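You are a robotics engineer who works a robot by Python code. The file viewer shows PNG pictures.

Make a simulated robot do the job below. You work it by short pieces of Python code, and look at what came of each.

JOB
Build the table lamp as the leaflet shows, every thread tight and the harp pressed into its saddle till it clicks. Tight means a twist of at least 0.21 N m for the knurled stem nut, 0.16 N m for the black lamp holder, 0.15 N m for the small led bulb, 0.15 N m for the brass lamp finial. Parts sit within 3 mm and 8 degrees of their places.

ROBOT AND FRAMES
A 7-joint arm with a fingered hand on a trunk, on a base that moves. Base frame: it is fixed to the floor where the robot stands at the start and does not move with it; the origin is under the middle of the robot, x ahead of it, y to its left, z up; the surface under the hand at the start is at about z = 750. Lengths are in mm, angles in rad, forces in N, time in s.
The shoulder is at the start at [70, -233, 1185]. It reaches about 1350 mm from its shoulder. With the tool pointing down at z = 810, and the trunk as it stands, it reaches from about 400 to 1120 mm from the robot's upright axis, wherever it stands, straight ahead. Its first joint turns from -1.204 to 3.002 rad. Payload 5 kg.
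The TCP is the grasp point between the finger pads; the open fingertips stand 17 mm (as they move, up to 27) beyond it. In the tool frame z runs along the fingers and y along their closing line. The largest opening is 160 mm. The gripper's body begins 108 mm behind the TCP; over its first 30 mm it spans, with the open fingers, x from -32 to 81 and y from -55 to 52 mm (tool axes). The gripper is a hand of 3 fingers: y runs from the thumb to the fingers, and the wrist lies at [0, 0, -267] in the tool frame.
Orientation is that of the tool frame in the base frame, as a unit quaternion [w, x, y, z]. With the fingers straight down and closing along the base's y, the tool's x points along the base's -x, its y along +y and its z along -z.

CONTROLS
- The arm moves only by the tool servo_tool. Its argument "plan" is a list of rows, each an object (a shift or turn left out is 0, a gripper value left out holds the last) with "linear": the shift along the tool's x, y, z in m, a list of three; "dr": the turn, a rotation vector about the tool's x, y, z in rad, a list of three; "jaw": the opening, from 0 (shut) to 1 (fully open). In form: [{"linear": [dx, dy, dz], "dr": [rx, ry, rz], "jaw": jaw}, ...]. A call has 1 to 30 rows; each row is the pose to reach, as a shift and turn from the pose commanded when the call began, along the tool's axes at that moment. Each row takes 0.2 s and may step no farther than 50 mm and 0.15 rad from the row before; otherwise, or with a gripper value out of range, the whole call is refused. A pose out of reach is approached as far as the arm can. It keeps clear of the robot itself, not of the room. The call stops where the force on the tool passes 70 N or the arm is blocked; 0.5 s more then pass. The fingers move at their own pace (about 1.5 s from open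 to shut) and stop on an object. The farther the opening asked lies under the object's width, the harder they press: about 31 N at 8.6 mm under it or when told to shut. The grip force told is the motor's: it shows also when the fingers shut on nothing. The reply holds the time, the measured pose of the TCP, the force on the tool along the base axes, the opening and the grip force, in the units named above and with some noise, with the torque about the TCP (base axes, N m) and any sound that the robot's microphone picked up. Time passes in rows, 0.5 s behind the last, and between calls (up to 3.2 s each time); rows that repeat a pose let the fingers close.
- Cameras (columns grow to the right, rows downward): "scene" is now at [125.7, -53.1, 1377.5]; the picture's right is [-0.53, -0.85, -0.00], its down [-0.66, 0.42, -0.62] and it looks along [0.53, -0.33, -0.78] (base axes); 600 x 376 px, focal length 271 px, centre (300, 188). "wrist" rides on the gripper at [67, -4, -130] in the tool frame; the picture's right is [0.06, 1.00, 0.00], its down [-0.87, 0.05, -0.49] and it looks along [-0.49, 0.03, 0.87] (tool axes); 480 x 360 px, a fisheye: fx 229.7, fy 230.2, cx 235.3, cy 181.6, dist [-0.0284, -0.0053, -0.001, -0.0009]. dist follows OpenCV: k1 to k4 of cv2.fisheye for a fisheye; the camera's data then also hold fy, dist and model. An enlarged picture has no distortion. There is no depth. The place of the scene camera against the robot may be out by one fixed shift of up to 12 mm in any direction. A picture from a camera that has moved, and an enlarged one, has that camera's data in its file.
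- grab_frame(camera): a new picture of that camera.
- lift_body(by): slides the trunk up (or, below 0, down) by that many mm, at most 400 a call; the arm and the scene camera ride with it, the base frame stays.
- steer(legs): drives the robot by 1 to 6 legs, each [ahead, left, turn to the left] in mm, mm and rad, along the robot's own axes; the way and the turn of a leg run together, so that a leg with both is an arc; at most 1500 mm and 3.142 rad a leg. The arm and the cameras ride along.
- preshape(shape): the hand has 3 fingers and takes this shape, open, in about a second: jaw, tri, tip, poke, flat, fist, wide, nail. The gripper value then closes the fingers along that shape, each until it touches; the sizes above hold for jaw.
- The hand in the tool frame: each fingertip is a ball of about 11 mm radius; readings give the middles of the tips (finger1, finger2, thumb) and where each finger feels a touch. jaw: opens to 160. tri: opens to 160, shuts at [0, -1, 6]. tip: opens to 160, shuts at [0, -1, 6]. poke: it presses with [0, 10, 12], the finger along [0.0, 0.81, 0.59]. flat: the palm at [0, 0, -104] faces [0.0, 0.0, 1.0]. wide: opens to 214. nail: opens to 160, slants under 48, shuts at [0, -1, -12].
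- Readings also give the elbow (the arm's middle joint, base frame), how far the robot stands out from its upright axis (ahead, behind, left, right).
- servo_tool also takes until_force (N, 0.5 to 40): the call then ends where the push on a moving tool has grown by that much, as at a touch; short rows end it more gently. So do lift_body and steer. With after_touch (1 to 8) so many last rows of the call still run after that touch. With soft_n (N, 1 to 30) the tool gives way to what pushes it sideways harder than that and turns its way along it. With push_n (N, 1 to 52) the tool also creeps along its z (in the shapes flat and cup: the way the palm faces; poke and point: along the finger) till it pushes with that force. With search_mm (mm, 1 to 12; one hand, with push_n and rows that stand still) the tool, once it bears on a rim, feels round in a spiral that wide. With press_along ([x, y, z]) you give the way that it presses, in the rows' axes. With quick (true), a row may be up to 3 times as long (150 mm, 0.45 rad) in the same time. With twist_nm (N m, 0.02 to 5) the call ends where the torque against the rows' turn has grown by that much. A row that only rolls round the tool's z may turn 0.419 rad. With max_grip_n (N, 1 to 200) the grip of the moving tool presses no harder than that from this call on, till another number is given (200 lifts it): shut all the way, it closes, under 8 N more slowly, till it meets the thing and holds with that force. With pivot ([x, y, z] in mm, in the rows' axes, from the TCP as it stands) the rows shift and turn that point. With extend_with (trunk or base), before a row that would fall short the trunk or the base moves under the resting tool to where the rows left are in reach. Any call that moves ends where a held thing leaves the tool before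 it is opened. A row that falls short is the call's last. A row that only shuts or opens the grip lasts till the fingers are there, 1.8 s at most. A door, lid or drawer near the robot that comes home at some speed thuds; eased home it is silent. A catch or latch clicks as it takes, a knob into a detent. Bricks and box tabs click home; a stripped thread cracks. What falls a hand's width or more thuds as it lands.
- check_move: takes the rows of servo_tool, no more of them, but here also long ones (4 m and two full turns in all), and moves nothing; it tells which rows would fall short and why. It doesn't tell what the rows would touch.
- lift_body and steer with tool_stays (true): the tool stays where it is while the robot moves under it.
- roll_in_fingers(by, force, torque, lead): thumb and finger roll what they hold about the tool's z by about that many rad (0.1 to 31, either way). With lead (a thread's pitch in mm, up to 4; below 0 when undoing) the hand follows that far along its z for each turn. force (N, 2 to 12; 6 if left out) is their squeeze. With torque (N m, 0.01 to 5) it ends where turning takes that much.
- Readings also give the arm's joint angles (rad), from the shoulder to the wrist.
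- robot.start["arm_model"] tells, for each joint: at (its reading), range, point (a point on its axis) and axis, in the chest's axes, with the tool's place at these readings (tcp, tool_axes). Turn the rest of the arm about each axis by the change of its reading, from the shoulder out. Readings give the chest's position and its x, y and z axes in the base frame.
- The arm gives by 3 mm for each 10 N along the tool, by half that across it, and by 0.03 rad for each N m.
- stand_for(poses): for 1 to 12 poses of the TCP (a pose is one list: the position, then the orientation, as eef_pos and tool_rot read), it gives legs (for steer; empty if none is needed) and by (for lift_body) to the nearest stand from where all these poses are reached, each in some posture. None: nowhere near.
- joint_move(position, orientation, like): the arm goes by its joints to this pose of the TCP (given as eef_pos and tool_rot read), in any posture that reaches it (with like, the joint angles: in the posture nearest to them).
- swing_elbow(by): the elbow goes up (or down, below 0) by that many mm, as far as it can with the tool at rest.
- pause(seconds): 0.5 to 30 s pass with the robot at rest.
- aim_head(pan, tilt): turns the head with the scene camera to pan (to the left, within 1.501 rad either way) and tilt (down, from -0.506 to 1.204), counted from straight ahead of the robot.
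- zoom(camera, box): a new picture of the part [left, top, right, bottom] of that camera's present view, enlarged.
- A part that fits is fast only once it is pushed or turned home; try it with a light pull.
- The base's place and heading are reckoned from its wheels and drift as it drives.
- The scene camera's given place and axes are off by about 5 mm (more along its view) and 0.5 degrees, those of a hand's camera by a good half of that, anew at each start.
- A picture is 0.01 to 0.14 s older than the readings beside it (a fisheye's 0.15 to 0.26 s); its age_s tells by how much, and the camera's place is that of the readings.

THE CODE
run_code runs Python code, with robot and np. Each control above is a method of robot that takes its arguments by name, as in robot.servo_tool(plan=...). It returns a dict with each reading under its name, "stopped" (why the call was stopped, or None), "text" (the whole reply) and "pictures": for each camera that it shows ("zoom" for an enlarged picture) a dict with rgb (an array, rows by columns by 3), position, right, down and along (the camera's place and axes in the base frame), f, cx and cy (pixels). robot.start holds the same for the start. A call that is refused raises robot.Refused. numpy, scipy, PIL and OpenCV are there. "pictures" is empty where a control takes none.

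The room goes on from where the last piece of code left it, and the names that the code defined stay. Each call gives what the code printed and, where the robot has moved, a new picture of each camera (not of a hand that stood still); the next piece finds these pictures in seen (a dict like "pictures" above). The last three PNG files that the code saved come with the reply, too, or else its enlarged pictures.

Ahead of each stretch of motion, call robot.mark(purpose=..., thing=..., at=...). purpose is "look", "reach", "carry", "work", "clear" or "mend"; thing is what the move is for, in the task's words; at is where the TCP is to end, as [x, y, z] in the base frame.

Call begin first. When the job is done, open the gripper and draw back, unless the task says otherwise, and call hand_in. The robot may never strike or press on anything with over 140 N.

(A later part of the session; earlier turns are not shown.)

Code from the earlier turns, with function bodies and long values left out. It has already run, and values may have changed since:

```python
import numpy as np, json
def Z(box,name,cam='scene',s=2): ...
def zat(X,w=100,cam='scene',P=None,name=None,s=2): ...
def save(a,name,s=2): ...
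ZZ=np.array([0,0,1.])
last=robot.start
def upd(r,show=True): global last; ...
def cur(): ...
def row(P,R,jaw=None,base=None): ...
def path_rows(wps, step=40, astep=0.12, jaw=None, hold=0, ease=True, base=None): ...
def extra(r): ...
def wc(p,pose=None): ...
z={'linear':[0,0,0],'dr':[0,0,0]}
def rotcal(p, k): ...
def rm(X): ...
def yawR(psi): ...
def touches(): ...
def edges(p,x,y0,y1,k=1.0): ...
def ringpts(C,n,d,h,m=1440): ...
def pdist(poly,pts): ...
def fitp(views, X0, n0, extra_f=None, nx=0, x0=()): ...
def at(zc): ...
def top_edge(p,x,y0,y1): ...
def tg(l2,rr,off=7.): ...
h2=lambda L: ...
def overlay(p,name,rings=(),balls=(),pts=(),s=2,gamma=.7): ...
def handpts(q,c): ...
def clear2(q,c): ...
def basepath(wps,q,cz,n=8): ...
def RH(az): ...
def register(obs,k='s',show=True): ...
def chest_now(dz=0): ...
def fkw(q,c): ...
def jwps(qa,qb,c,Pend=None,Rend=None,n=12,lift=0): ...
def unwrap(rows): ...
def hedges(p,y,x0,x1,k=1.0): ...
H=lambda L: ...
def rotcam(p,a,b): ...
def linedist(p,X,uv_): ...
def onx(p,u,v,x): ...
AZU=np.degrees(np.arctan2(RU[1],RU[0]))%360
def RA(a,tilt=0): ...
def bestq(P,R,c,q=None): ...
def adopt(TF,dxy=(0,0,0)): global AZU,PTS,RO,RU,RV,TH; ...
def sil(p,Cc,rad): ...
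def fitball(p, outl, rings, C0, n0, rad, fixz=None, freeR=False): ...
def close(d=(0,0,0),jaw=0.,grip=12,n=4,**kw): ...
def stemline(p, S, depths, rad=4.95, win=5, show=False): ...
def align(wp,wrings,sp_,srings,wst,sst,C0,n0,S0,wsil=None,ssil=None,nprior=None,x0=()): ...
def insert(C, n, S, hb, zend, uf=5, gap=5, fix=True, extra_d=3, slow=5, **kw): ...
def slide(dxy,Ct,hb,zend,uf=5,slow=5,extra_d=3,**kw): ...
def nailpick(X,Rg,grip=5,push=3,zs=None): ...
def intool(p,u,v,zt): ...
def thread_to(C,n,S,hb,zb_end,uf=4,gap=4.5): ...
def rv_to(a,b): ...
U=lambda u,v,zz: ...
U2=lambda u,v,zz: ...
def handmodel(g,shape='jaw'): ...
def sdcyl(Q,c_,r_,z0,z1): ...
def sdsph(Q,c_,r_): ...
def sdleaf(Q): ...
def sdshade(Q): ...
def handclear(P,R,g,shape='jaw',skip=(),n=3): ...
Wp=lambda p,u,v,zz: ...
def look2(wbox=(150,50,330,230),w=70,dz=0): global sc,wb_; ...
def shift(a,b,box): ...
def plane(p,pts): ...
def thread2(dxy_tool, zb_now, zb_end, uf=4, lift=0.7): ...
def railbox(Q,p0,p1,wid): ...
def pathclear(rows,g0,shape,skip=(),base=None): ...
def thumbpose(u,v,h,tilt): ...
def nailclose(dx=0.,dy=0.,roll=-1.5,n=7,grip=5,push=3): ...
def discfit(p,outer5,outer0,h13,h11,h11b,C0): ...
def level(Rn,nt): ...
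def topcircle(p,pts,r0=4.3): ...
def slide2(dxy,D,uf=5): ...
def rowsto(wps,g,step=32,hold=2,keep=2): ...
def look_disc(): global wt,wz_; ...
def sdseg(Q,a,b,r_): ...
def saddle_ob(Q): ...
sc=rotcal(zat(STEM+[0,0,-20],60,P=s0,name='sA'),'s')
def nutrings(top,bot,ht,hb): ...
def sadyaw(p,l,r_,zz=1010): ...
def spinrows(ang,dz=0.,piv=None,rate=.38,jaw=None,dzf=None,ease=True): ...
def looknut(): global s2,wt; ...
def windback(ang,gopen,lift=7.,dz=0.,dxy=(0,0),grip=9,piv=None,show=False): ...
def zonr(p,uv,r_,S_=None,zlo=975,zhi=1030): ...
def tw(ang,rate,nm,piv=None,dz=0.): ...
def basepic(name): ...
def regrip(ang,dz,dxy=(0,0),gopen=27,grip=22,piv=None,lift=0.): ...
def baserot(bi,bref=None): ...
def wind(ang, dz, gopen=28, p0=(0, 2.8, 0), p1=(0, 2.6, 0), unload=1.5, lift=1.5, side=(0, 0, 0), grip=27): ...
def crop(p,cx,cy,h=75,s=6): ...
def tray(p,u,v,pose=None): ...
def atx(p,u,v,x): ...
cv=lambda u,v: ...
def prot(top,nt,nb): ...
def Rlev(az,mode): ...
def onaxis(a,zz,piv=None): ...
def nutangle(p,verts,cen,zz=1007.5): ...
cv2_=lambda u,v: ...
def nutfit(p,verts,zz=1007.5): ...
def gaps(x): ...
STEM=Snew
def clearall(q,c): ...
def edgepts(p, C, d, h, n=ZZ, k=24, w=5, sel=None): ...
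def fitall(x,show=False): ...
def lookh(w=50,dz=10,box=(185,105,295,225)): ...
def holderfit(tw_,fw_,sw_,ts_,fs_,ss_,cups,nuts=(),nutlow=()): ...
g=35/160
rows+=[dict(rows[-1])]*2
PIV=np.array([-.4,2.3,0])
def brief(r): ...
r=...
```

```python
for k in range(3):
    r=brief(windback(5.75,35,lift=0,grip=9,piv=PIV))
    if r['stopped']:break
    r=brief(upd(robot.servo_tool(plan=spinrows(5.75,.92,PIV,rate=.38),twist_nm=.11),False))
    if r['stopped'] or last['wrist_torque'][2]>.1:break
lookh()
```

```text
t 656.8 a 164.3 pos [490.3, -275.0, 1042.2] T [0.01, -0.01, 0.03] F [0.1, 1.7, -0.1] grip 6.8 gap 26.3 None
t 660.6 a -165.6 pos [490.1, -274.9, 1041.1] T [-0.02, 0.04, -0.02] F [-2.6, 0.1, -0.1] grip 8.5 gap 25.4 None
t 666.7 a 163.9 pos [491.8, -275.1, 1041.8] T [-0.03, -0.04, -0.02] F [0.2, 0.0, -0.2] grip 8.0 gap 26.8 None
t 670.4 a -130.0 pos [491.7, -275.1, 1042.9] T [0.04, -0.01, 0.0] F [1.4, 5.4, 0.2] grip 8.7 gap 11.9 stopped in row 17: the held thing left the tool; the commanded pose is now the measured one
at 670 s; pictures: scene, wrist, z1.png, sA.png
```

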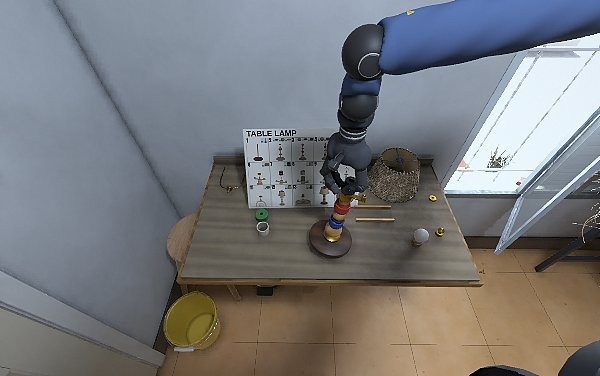

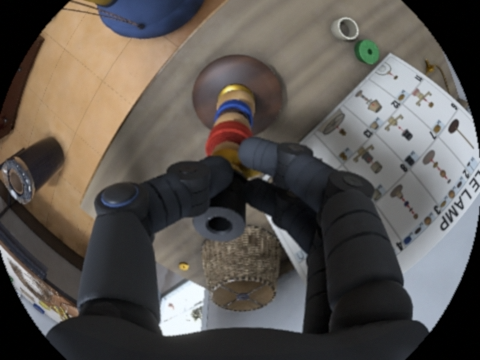

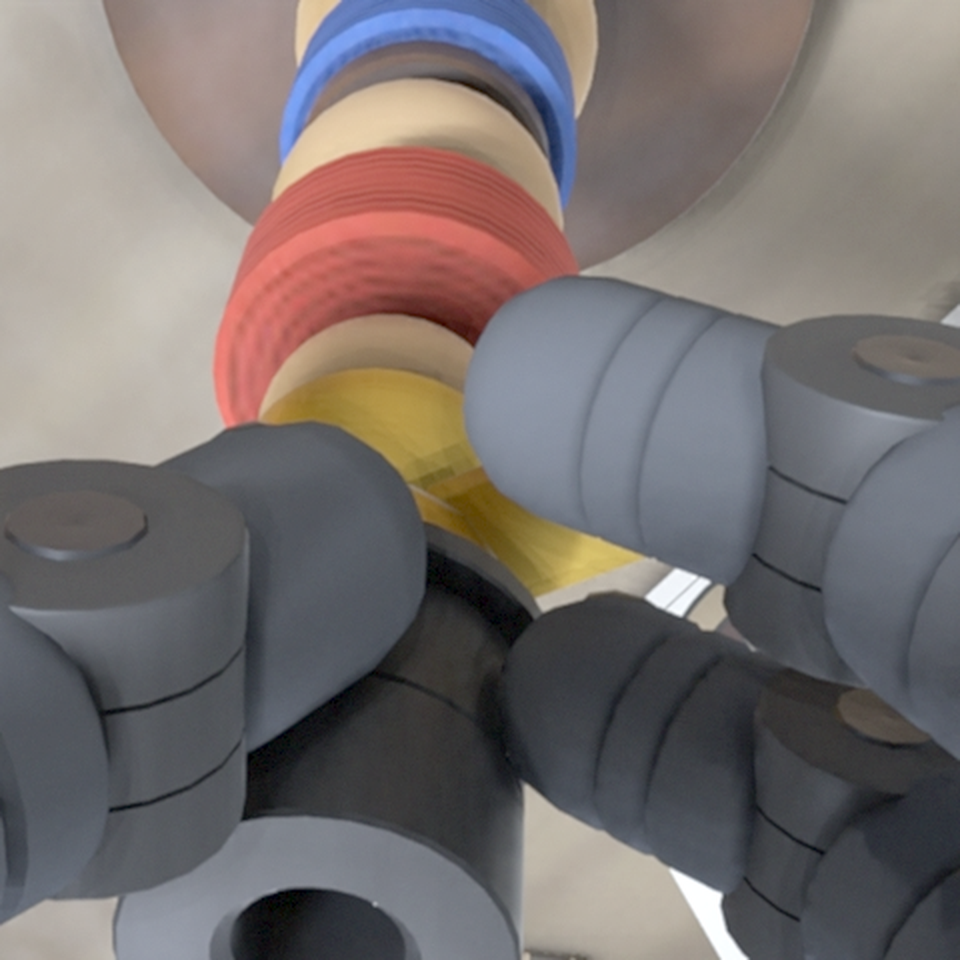

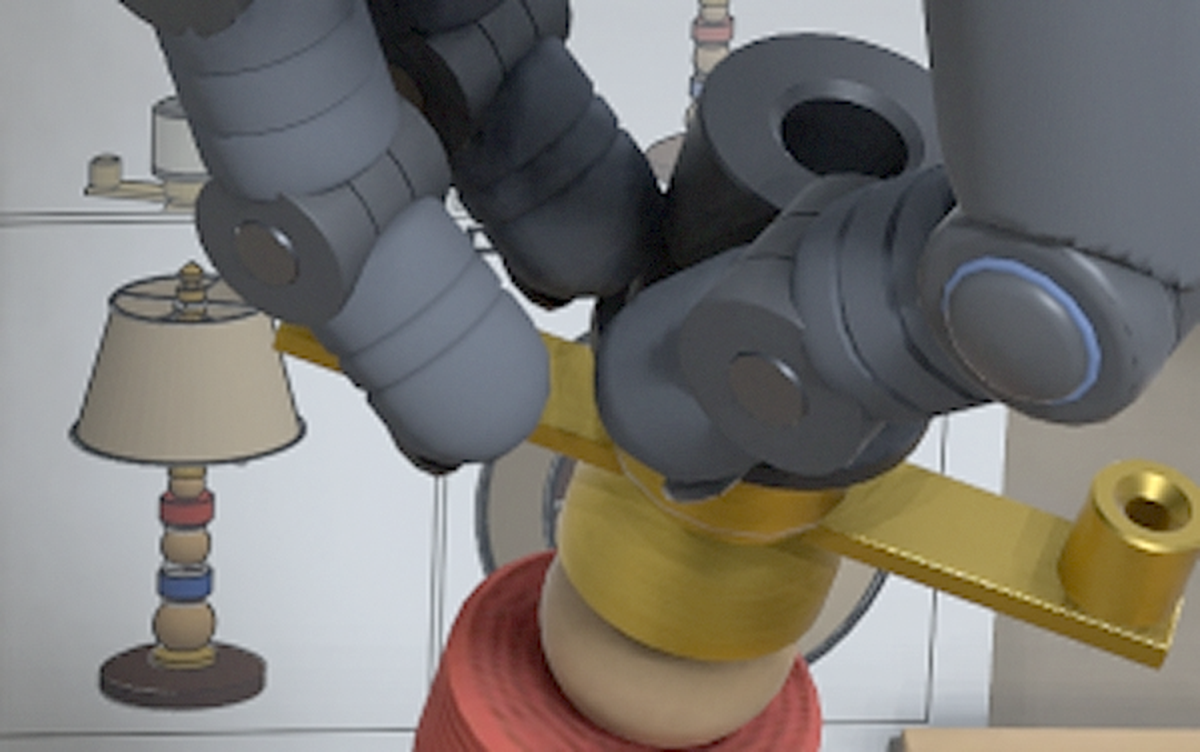

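```python
print(last['text'])
scf=rotcal(robot.grab_frame(camera='scene')['pictures']['scene'],'s')
sB=rotcal(zat(STEM*[1,1,0]+[0,0,890],150,P=scf,name='sB'),'s');save(np.clip((sB['rgb']/255.)**.7*280,0,255),'sB',2)
wB=wc(Z([150,40,330,260],'z1','wrist',s=2));save(np.clip((wB['rgb']/255.)**.6*280,0,255),'z1',2)
sC=rotcal(zat(STEM*[1,1,0]+[0,0,785],80,P=scf,name='sC'),'s');save(np.clip((sC['rgb']/255.)**.7*280,0,255),'sC',2)
```

```text
clock: 670.4
eef_pos: [491.7, -275.1, 1042.9]
tool_rot: [0.001, 0.667, 0.745, 0.004]
force: [1.4, 5.4, 0.2]
wrist_torque: [0.04, -0.01, 0.0]
finger_gap: 11.9
gripper_force: 8.7
shape: jaw
fingertips: [[15.0, 9.6, 3.9], [-15.7, 13.8, 5.3], [0.1, -12.4, 2.9]]
touch: [-, [-19.0, 5.9, 5.7], [-10.3, -11.0, 2.6]]
joint angles: [1.892, 0.806, -2.019, 2.199, -1.265, 0.051, 2.234]
elbow: [165.9, -516.2, 1528.9]
joints allow a turn about the tool's z of: [0.698, -5.236]
trunk travel left (down, up): [-808.0, 132.0]
robot x, y, heading: [107.5, 251.9, -0.577]
stands out: [679.0, 280.0, 280.0, 714.0]
chest position: [111.0, 245.4, 1415.4]
chest axes: [[0.837, -0.5472, -0.0041], [0.5472, 0.837, 0.0038], [0.0014, -0.0054, 1.0]]
head pan, tilt: [-0.199, 0.848]
stopped in row 17: the held thing left the tool; the commanded pose is now the measured one
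at 670 s; pictures: sB.png, z1.png, sC.png
```

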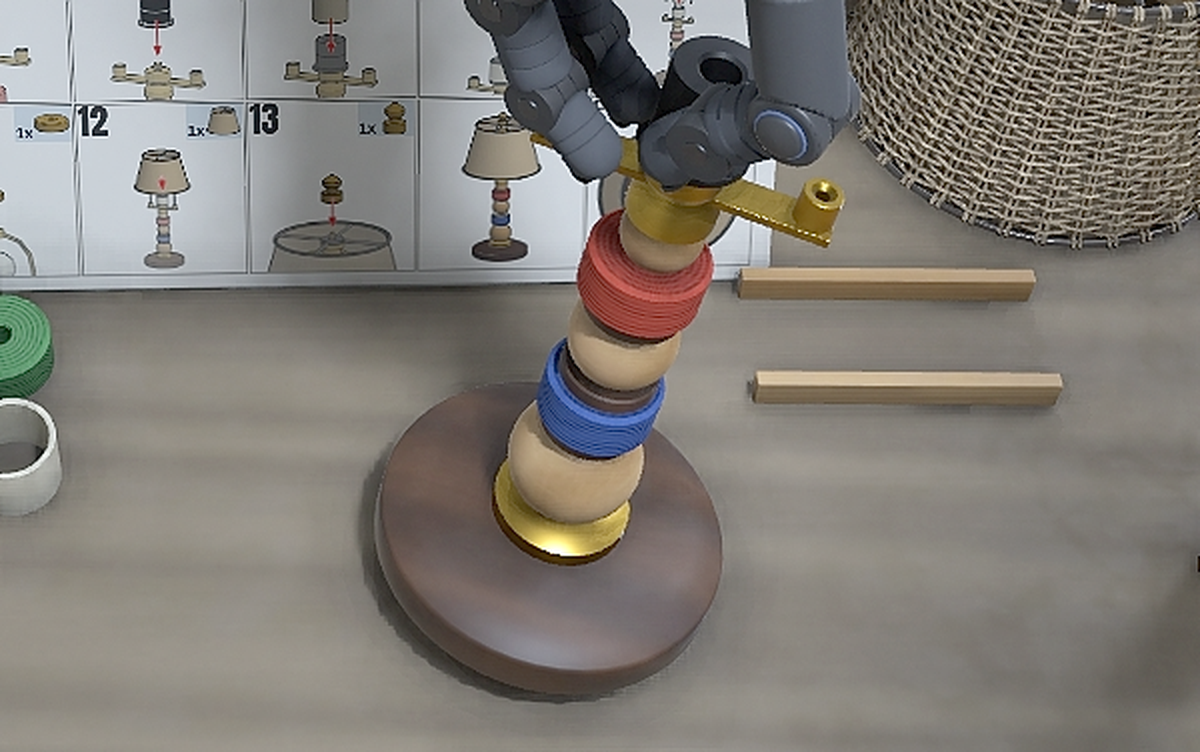

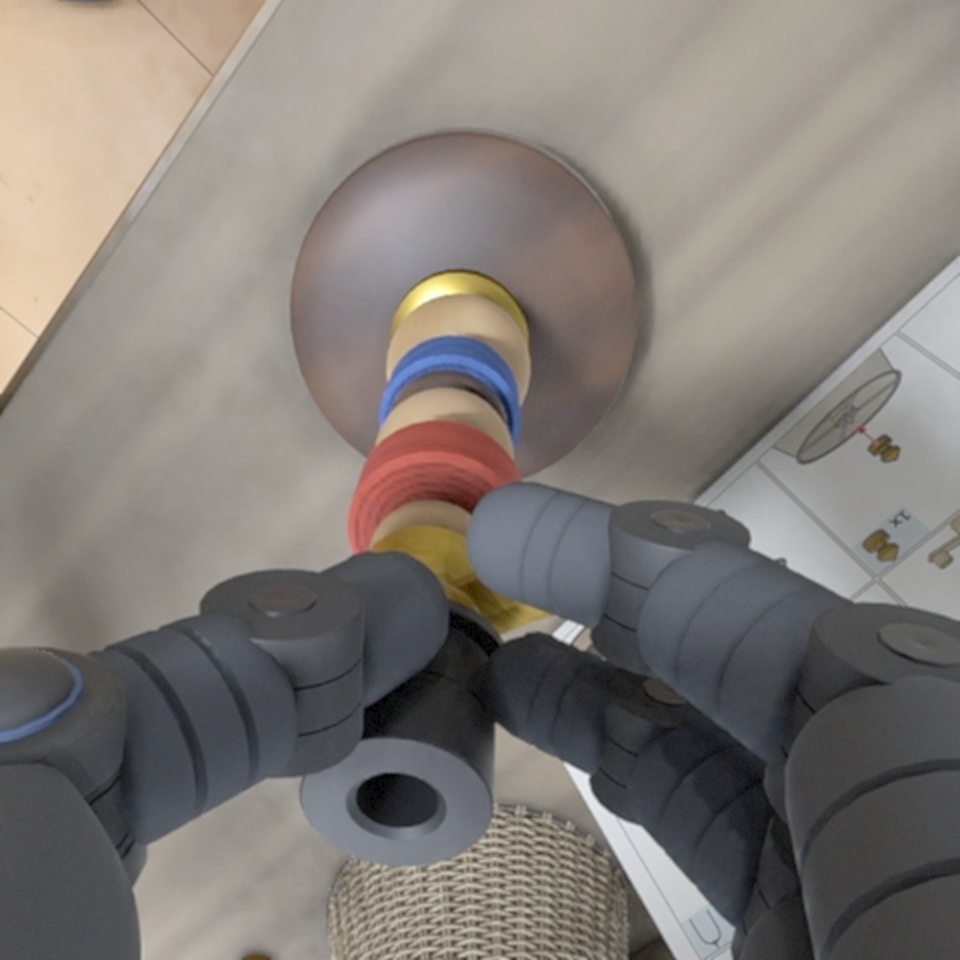

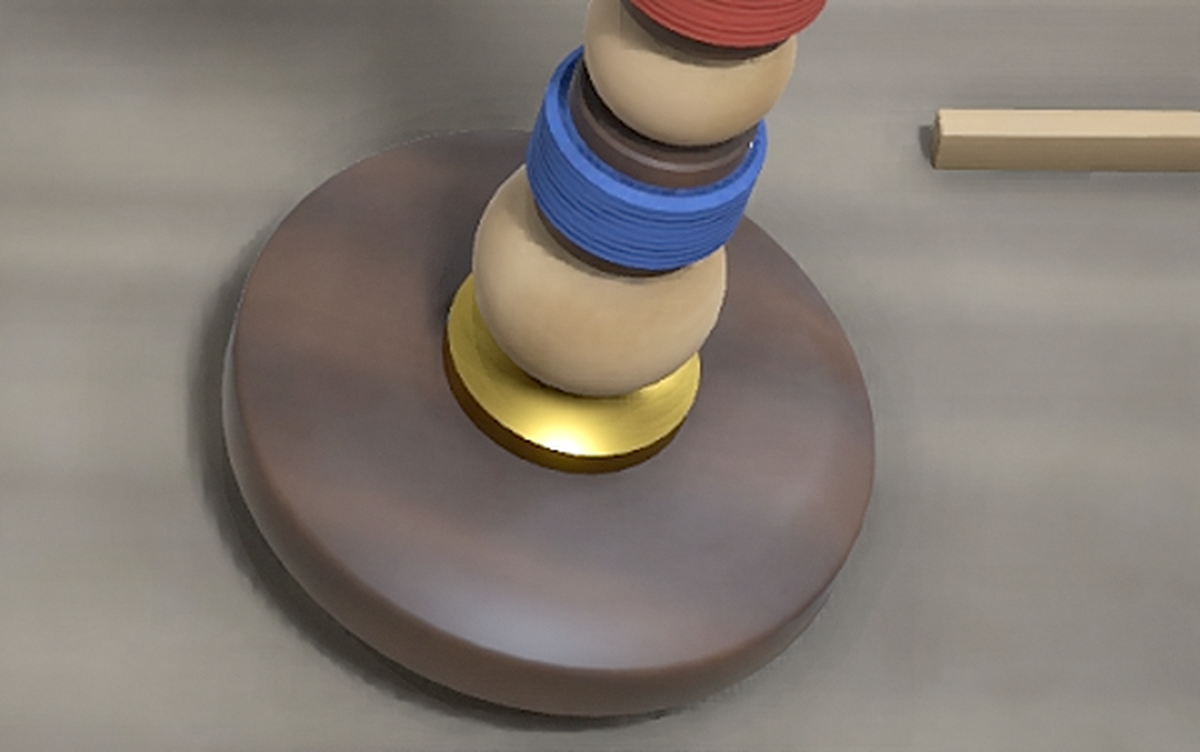

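```python
bs=[(234,350),(260,250),(330,175),(450,131),(780,240),(850,340),(875,460),(855,530),(780,620),(620,668),(450,635),(330,550),(260,450)]
bw=[(462,131),(550,152),(615,215),(637,310),(610,405),(540,470),(360,455),(305,380),(290,310),(315,215),(375,155)]
hw=[(400,739),(465,757),(493,805),(460,850),(398,866),(325,842),(301,795)]
hs=[(699,110),(740,52),(810,33),(890,50),(925,68),(720,168),(770,205)]
Cb,nb,xx,e=fitp([(sC,[(lambda x:x[0],lambda x:x[1],H(bs))]),(wB,[(lambda x:x[0],lambda x:x[1],H(bw)),(34.3,283.6,H(hw))]),(sc,[(34.3,283.6,H(hs))])],np.r_[500,-265,772],[0,-.1,1],nx=2,x0=(150,22),extra_f=lambda C,n,x:[(C[2]-762.4-.5*x[0]*np.hypot(n[0],n[1]))*3])
print(Cb,nb,xx,e,'tilt',np.degrees(np.arccos(nb[2])))
P,R=cur();dirv=np.r_[nb[:2],0]/np.hypot(*nb[:2]);rb=xx[0]/2
edge=Cb+rb*(dirv*nb[2]-ZZ*np.hypot(*nb[:2]));rest=edge-rb*dirv;print('edge',edge,'rest centre',rest,rm(rest))
hg=Cb+nb*272;print('holder at grip height',hg,'in tool',R.T@(hg-P),'rest in tool',R.T@(np.r_[rest[:2],1035]-P))
overlay(sB,'ov',rings=[(Cb,nb,xx[0],xx[1]),(Cb,nb,xx[0],0),(Cb,nb,34.3,283.6)])
```

```text
[ 495.12 -259.16  775.17] [-0.04 -0.17  0.98] [149.09  22.26] 4.84 tilt 10.04036042179331
edge [ 480.02 -330.99  762.18] rest centre [ 495.35 -258.04  762.18] [477.27 174.52 762.18]
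holder at grip height [ 485.36 -305.57 1043.01] in tool [-29.58  -9.65  -0.29] rest in tool [16.52  5.45  8.  ]
at 670 s; pictures: ov.png
```

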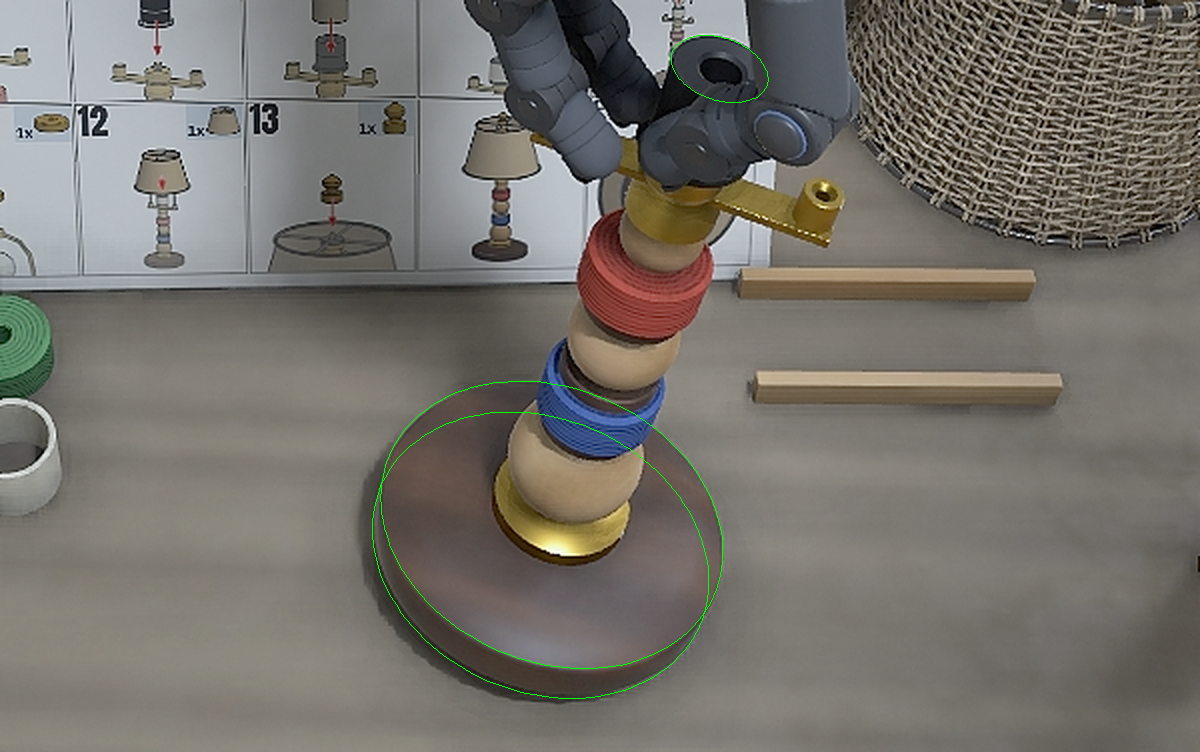

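```python
P,R=cur();th0=np.arccos(nb[2])
def arc(th):  # place of the held point for a lean th
    return edge+dirv*(-rb*np.cos(th)+272*np.sin(th))+ZZ*(272*np.cos(th)+rb*np.sin(th))
A0=arc(th0)
ths=th0*np.array([.97,.91,.83,.74,.65,.56,.47,.38,.30,.22,.15,.09,.04,0,-.04,-.08,-.12])
rows=[row(P+(arc(t)-A0)*[1,1,.75],R) for t in ths];rows+=[dict(rows[-1])]*2
robot.mark(purpose='mend',thing='table lamp',at=[float(v) for v in P+(arc(ths[-1])-A0)*[1,1,.75]])
r=upd(robot.servo_tool(plan=rows));extra(r)
scf=rotcal(robot.grab_frame(camera='scene')['pictures']['scene'],'s')
sB=rotcal(zat(STEM*[1,1,0]+[0,0,890],150,P=scf,name='sB'),'s');save(np.clip((sB['rgb']/255.)**.7*280,0,255),'sB',2)
wB=wc(Z([150,40,330,260],'z1','wrist',s=2));save(np.clip((wB['rgb']/255.)**.6*280,0,255),'z1',2)
```

```text
t 673.9 stop stopped in row 15: the held thing left the tool; the commanded pose is now the measured one pos [502.5, -227.1, 1036.0] az 96.3 tilt -0.4 roll 0.4 F [3.2, 3.0, -0.6] T [0.03, -0.02, 0.08] gap 0.0 grip 9.0
     {'fingertips': [[15.1, 6.6, 4.5], [-14.9, 11.0, 5.6], [-0.4, -7.0, 2.3]], 'touch': [None, [-21.1, 4.4, 6.6], None], 'joint angles': [1.859, 0.733, -1.988, 2.231, -1.26, 0.03, 2.34], 'elbow': [202.2, -506.3, 1527.7], "joints allow a turn about the tool's z of": [0.698, -5.411], 'stopped in row 15': 'the held thing left the tool; the commanded pose is now the measured one'}
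['touch: [-, [-21.1, 4.4, 6.6], -]', "joints allow a turn about the tool's z of: [0.698, -5.411]", 'stopped in row 15: the held thing left the tool; the commanded pose is now the measured one']
at 674 s; pictures: scene, wrist, sB.png, z1.png
```

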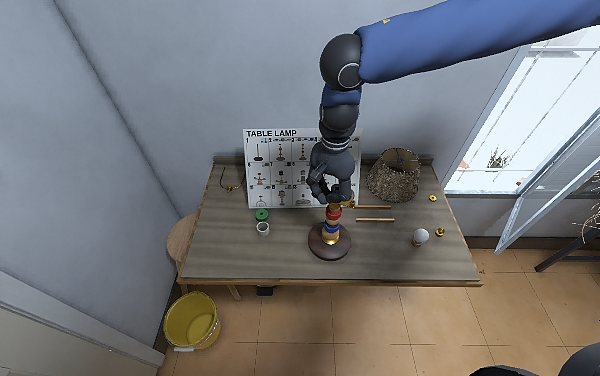

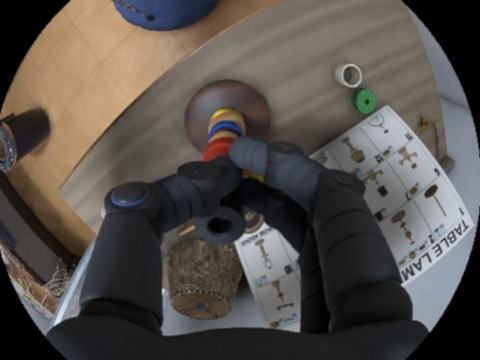

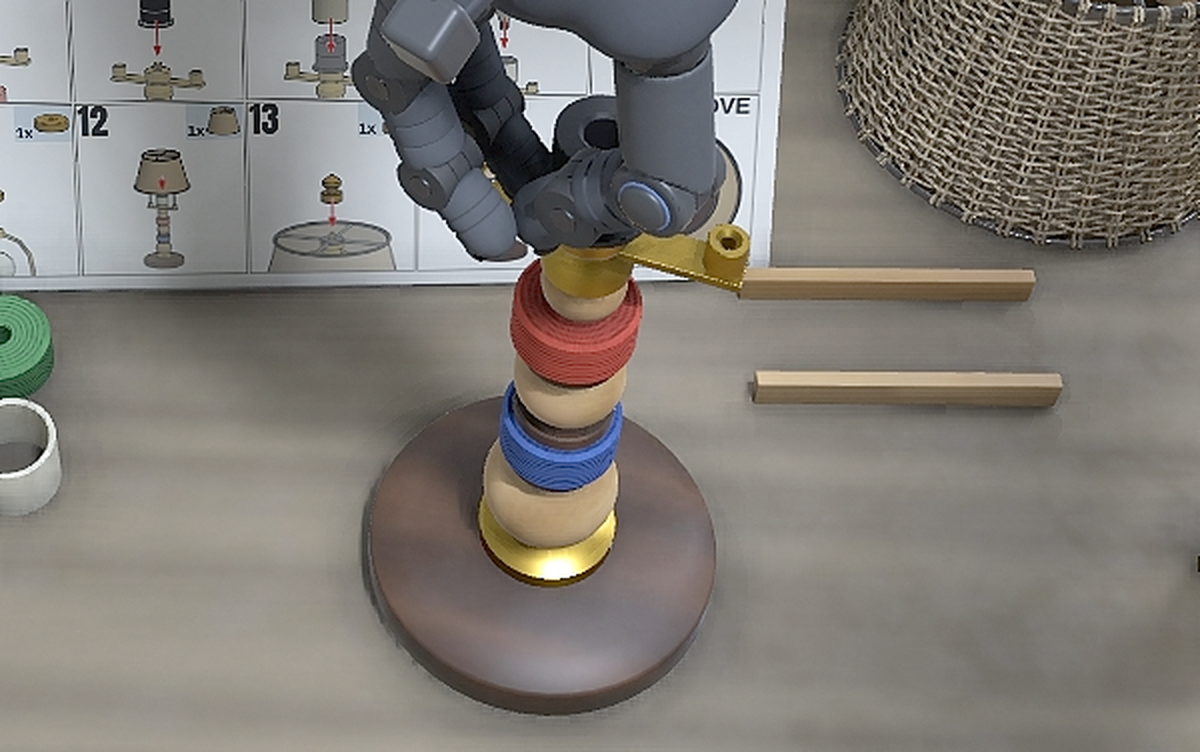

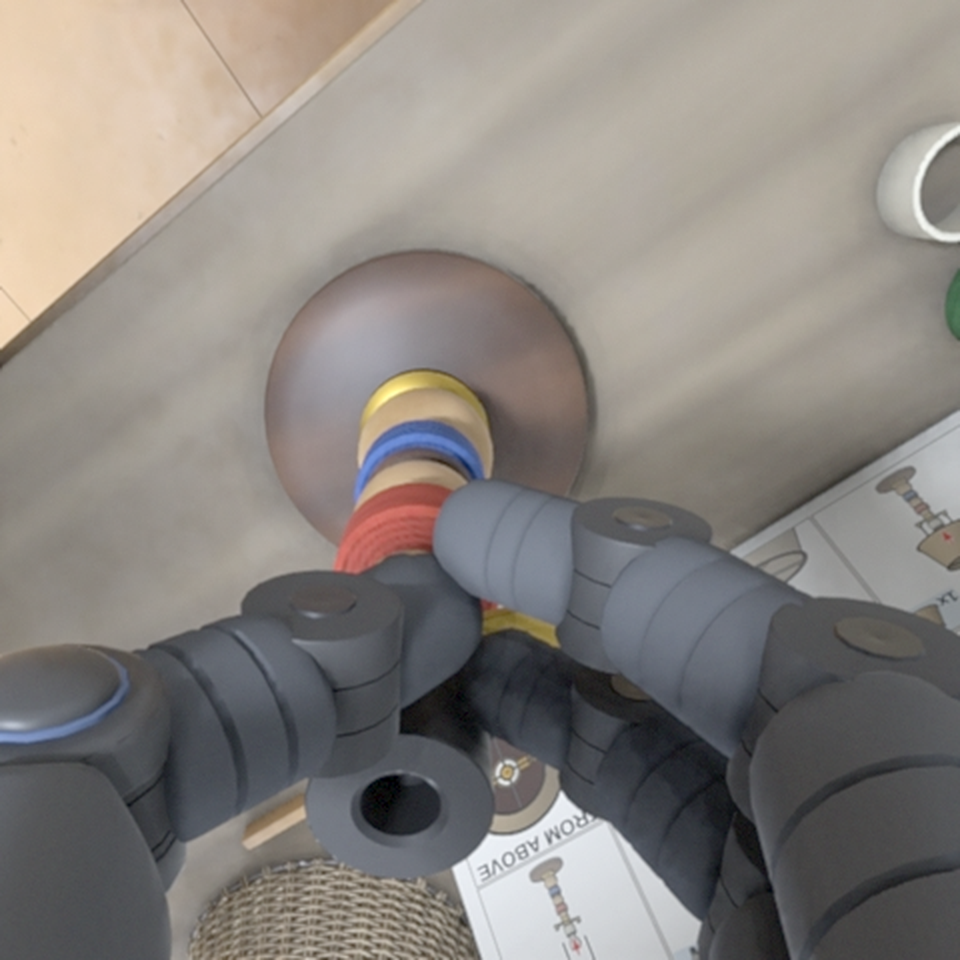

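```python
bs=[(372,535),(385,475),(430,422),(495,397),(660,440),(700,490),(715,550),(700,620),(640,675),(550,695),(460,672),(395,610)]
bw=[(425,250),(505,270),(565,330),(590,415),(575,490),(300,505),(272,455),(265,405),(285,330),(345,270)]
hw=[(420,737),(470,758),(493,805),(462,855),(400,875),(335,855),(306,805)]
hs=[(554,135),(570,106),(600,96),(560,153)]
def lampfit(sp,bs,wp,bw,hw,hs,C0,n0,hh=283.6):
    v=[(sp,[(149.1,22.3,H(bs))]+([(34.3,hh,H(hs))] if len(hs) else [])),(wp,[(149.1,22.3,H(bw)),(34.3,hh,H(hw))])]
    return fitp(v,C0,n0,extra_f=lambda C,n,x:[(C[2]-762.4-74.5*np.hypot(n[0],n[1]))*3])
Cb,nb,xx,e=lampfit(sB,bs,wB,bw,hw,hs,np.r_[495,-258,763],[0,-.01,1])
print(Cb,nb*100,e,'tilt',np.degrees(np.arccos(nb[2])))
P,R=cur();hg=Cb+nb*272;print('holder in tool',R.T@(hg-P),'rest in tool',R.T@(np.r_[Cb[:2],1035]-P))
overlay(sB,'ov',rings=[(Cb,nb,149.1,22.3),(Cb,nb,149.1,0),(Cb,nb,34.3,283.6)])
```

```text
[ 496.14 -258.41  763.05] [ 0.47 -1.11 99.99] 3.31 tilt 0.6899876670409829
holder in tool [-33.56  -8.83   0.68] rest in tool [-30.42  -9.78   0.72]
at 674 s; pictures: ov.png
```

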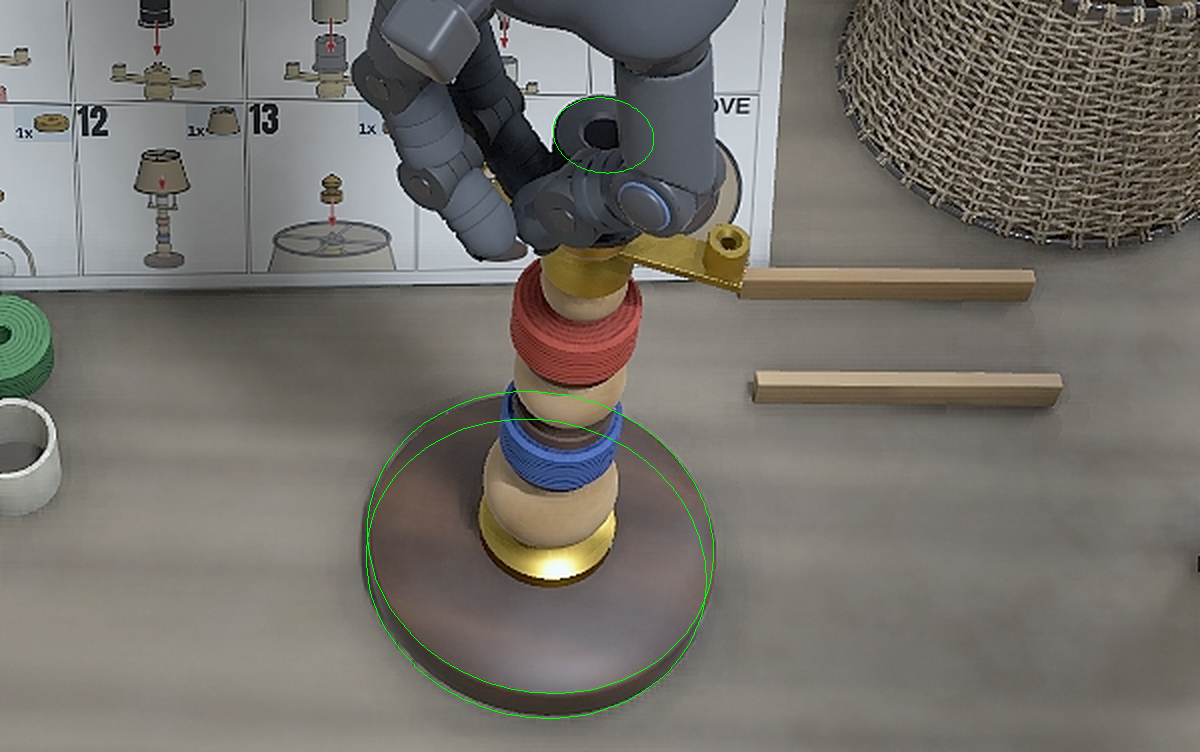

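```python
P,R=cur()
SAX=np.array([496.1,-258.4,0]);STEM=np.r_[SAX[:2],1019.]
rows=[dict(linear=[x/1000,y/1000,zz/1000],dr=[0,0,0],**({'jaw':g/160} if g is not None else {})) for x,y,zz,g in ((1.5,1.2,0,None),(3.5,2.5,-.5,None),(6,3,-2,None),(8,2,-6,25),(8,0,-12,40),(7,-3,-17,52),(5,-6,-20,52))]
r=upd(robot.servo_tool(plan=rows));extra(r)
P,R=cur();print(R.T@(STEM-P))
wB=wc(Z([150,40,330,260],'z1','wrist',s=2));save(np.clip((wB['rgb']/255.)**.6*280,0,255),'z1',2)
scf=rotcal(robot.grab_frame(camera='scene')['pictures']['scene'],'s')
sB=rotcal(zat(STEM*[1,1,0]+[0,0,890],150,P=scf,name='sB'),'s');save(np.clip((sB['rgb']/255.)**.7*280,0,255),'sB',2)
```

```text
t 675.7 stop None pos [494.3, -223.7, 1056.5] az 96.5 tilt -0.3 roll 0.3 F [0.2, 0.1, 0.2] T [0.0, 0.01, -0.01] gap 50.7 grip 0.0
     {'fingertips': [[15.2, 36.1, 5.3], [-15.0, 35.4, 5.6], [0.2, -37.6, 4.4]], 'joint angles': [1.913, 0.737, -2.0, 2.26, -1.257, 0.066, 2.36], 'elbow': [199.7, -505.6, 1547.5], "joints allow a turn about the tool's z of": [0.524, -5.411]}
["joints allow a turn about the tool's z of: [0.524, -5.411]"]
[-34.88  -2.35  37.3 ]
at 676 s; pictures: scene, wrist, z1.png, sB.png
```

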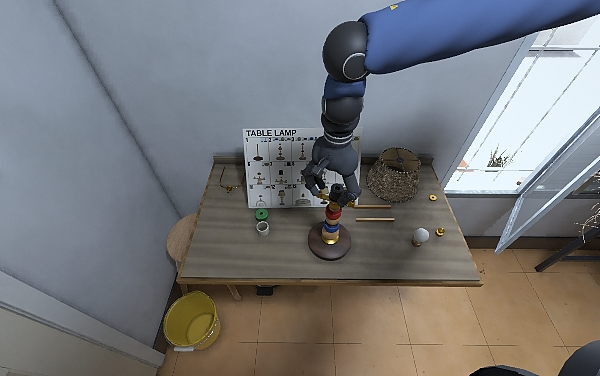

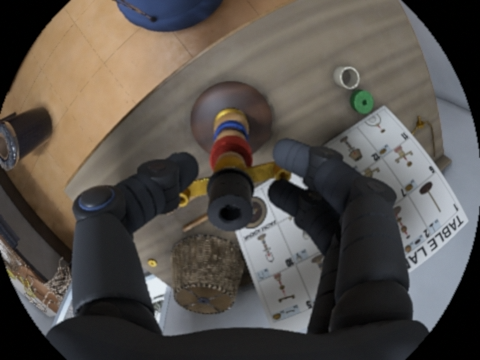

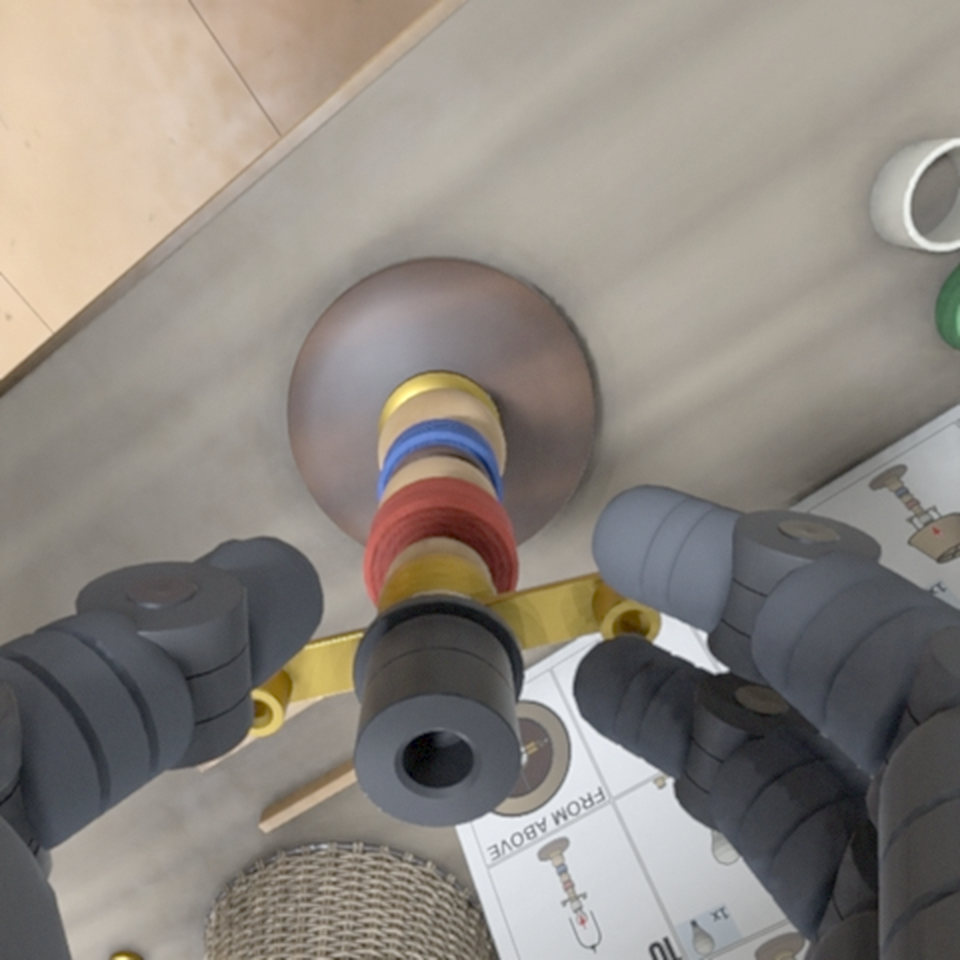

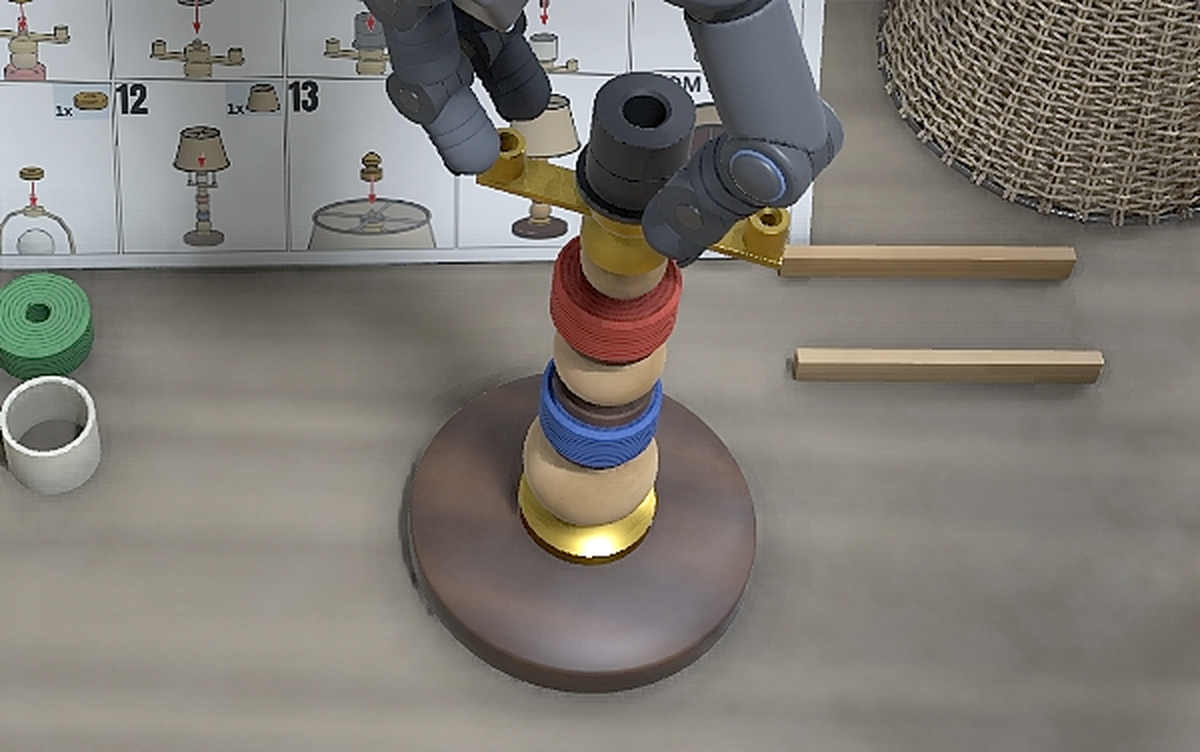

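```python
bs=[(411,512),(425,452),(470,400),(535,375),(700,417),(740,465),(756,527),(740,597),(680,652),(590,673),(500,650),(435,587)]
bw=[(440,257),(520,277),(575,335),(597,412),(575,495),(335,525),(300,472),(288,410),(305,337),(362,276)]
hw=[(438,693),(497,712),(522,760),(495,807),(438,826),(380,806),(356,760),(380,711)]
hs=[(595,108),(610,80),(642,72),(680,86),(695,115),(678,142),(645,150),(608,137)]
Cb,nb,xx,e=lampfit(sB,bs,wB,bw,hw,hs,np.r_[495,-258,763],[0,0,1]);print(Cb,nb*100,e)
Cw,nw,xx,e=fitp([(wB,[(34.3,lambda x:x[0],H(hw)),(149.1,22.3,H(bw))])],Cb,ZZ,nx=1,x0=(284,),extra_f=lambda C,n,x:[(C[2]-762.4)*3,n[0]*2000,n[1]*2000]);print(Cw,xx,e)
print('saddle',sadyaw(sB,(506,143),(768,219)))
s3=rotcal(zat(STEM+[0,0,5],50,P=scf,name='sA'),'s');save(np.clip((s3['rgb']/255.)**.6*290,0,255),'sA',2)
Sn=STEM.copy();STEM=np.array([497.6,-277.3,1019.5])+(Sn-[492.15,-277.75,1019])*[1,1,0];b=basepic('b');print(baserot(b));STEM=Sn
```

```text
[ 495.13 -258.18  763.57] [ 0.73 -1.18 99.99] 1.61
[ 496.52 -258.33  762.47] [288.93] 1.57
saddle (np.float64(-22.2), array([ 479.1,  177.7, 1010. ]), np.float64(96.2))
((np.float64(0.9019711107851257), np.float64(-10.25)), array([2.9, 0.9]))
at 676 s; pictures: sA.png
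```

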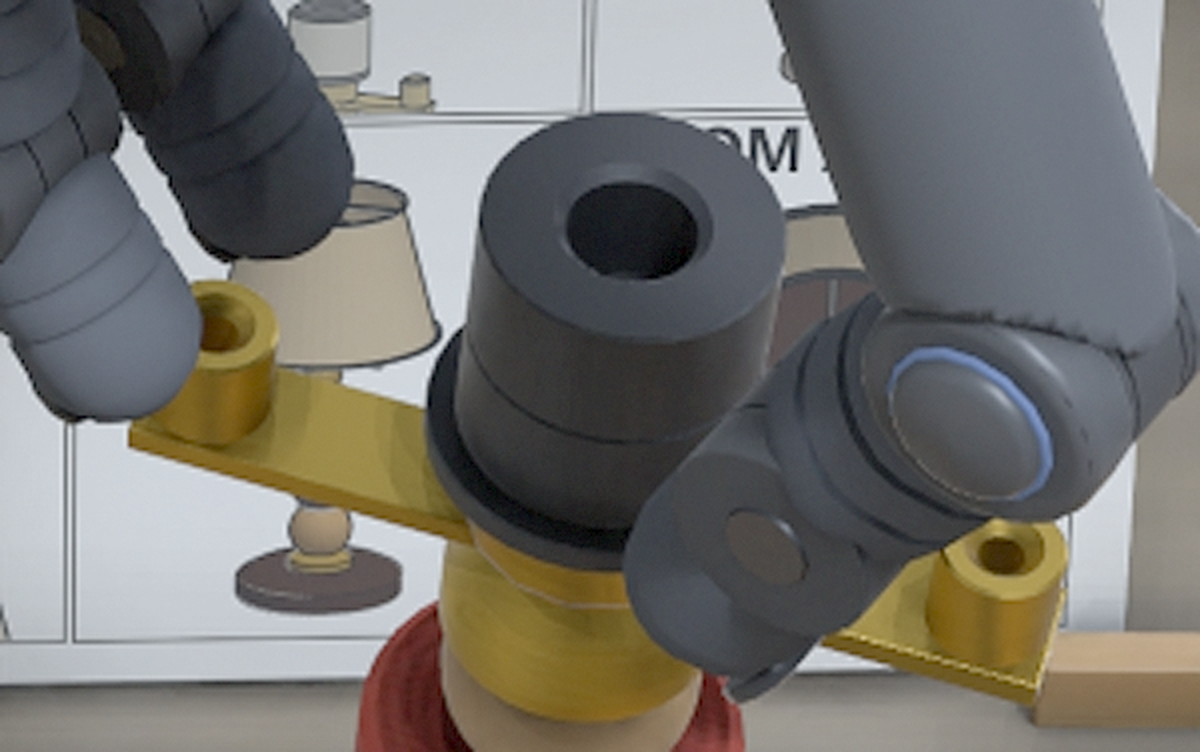

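```python
SAX=np.array([496.3,-258.9,0]);STEM=np.r_[SAX[:2],1019.]
PIV=np.array([-.4,2.3,0])
robot.mark(purpose='reach',thing='black lamp holder',at=[496,-259,1040])
P,R=cur();P1,R1=onaxis(-110,1058);P2,R2=onaxis(-62,1047);P3,R3=onaxis(-45,1039.5)
rows=path_rows([(P1+.2*(P-P1)*[1,1,0],R1),(P2,R2),(P3,R3)],22,.135,jaw=52/160,hold=2)
for rw in rows[-6:]:rw['jaw']=37/160
print(len(rows))
r=upd(robot.servo_tool(plan=rows));extra(r)
lookh()
```

```text
15
t 678.8 stop None pos [496.3, -262.6, 1040.7] az 181.3 tilt 0.1 roll 0.3 F [-0.3, 0.0, 0.4] T [0.0, 0.02, 0.03] gap 36.2 grip 0.1
     {'mean force': [0.13, -0.01, 0.49], 'fingertips': [[15.7, 29.1, 5.3], [-14.7, 29.0, 7.2], [0.3, -30.6, 4.7]], 'joint angles': [1.932, 0.759, -2.093, 2.204, -1.204, 0.052, 0.787], 'elbow': [181.1, -504.6, 1553.0], "joints allow a turn about the tool's z of": [2.269, -3.84]}
['mean force: [0.13, -0.01, 0.49]', "joints allow a turn about the tool's z of: [2.269, -3.84]"]
at 679 s; pictures: scene, wrist, z1.png, sA.png
```

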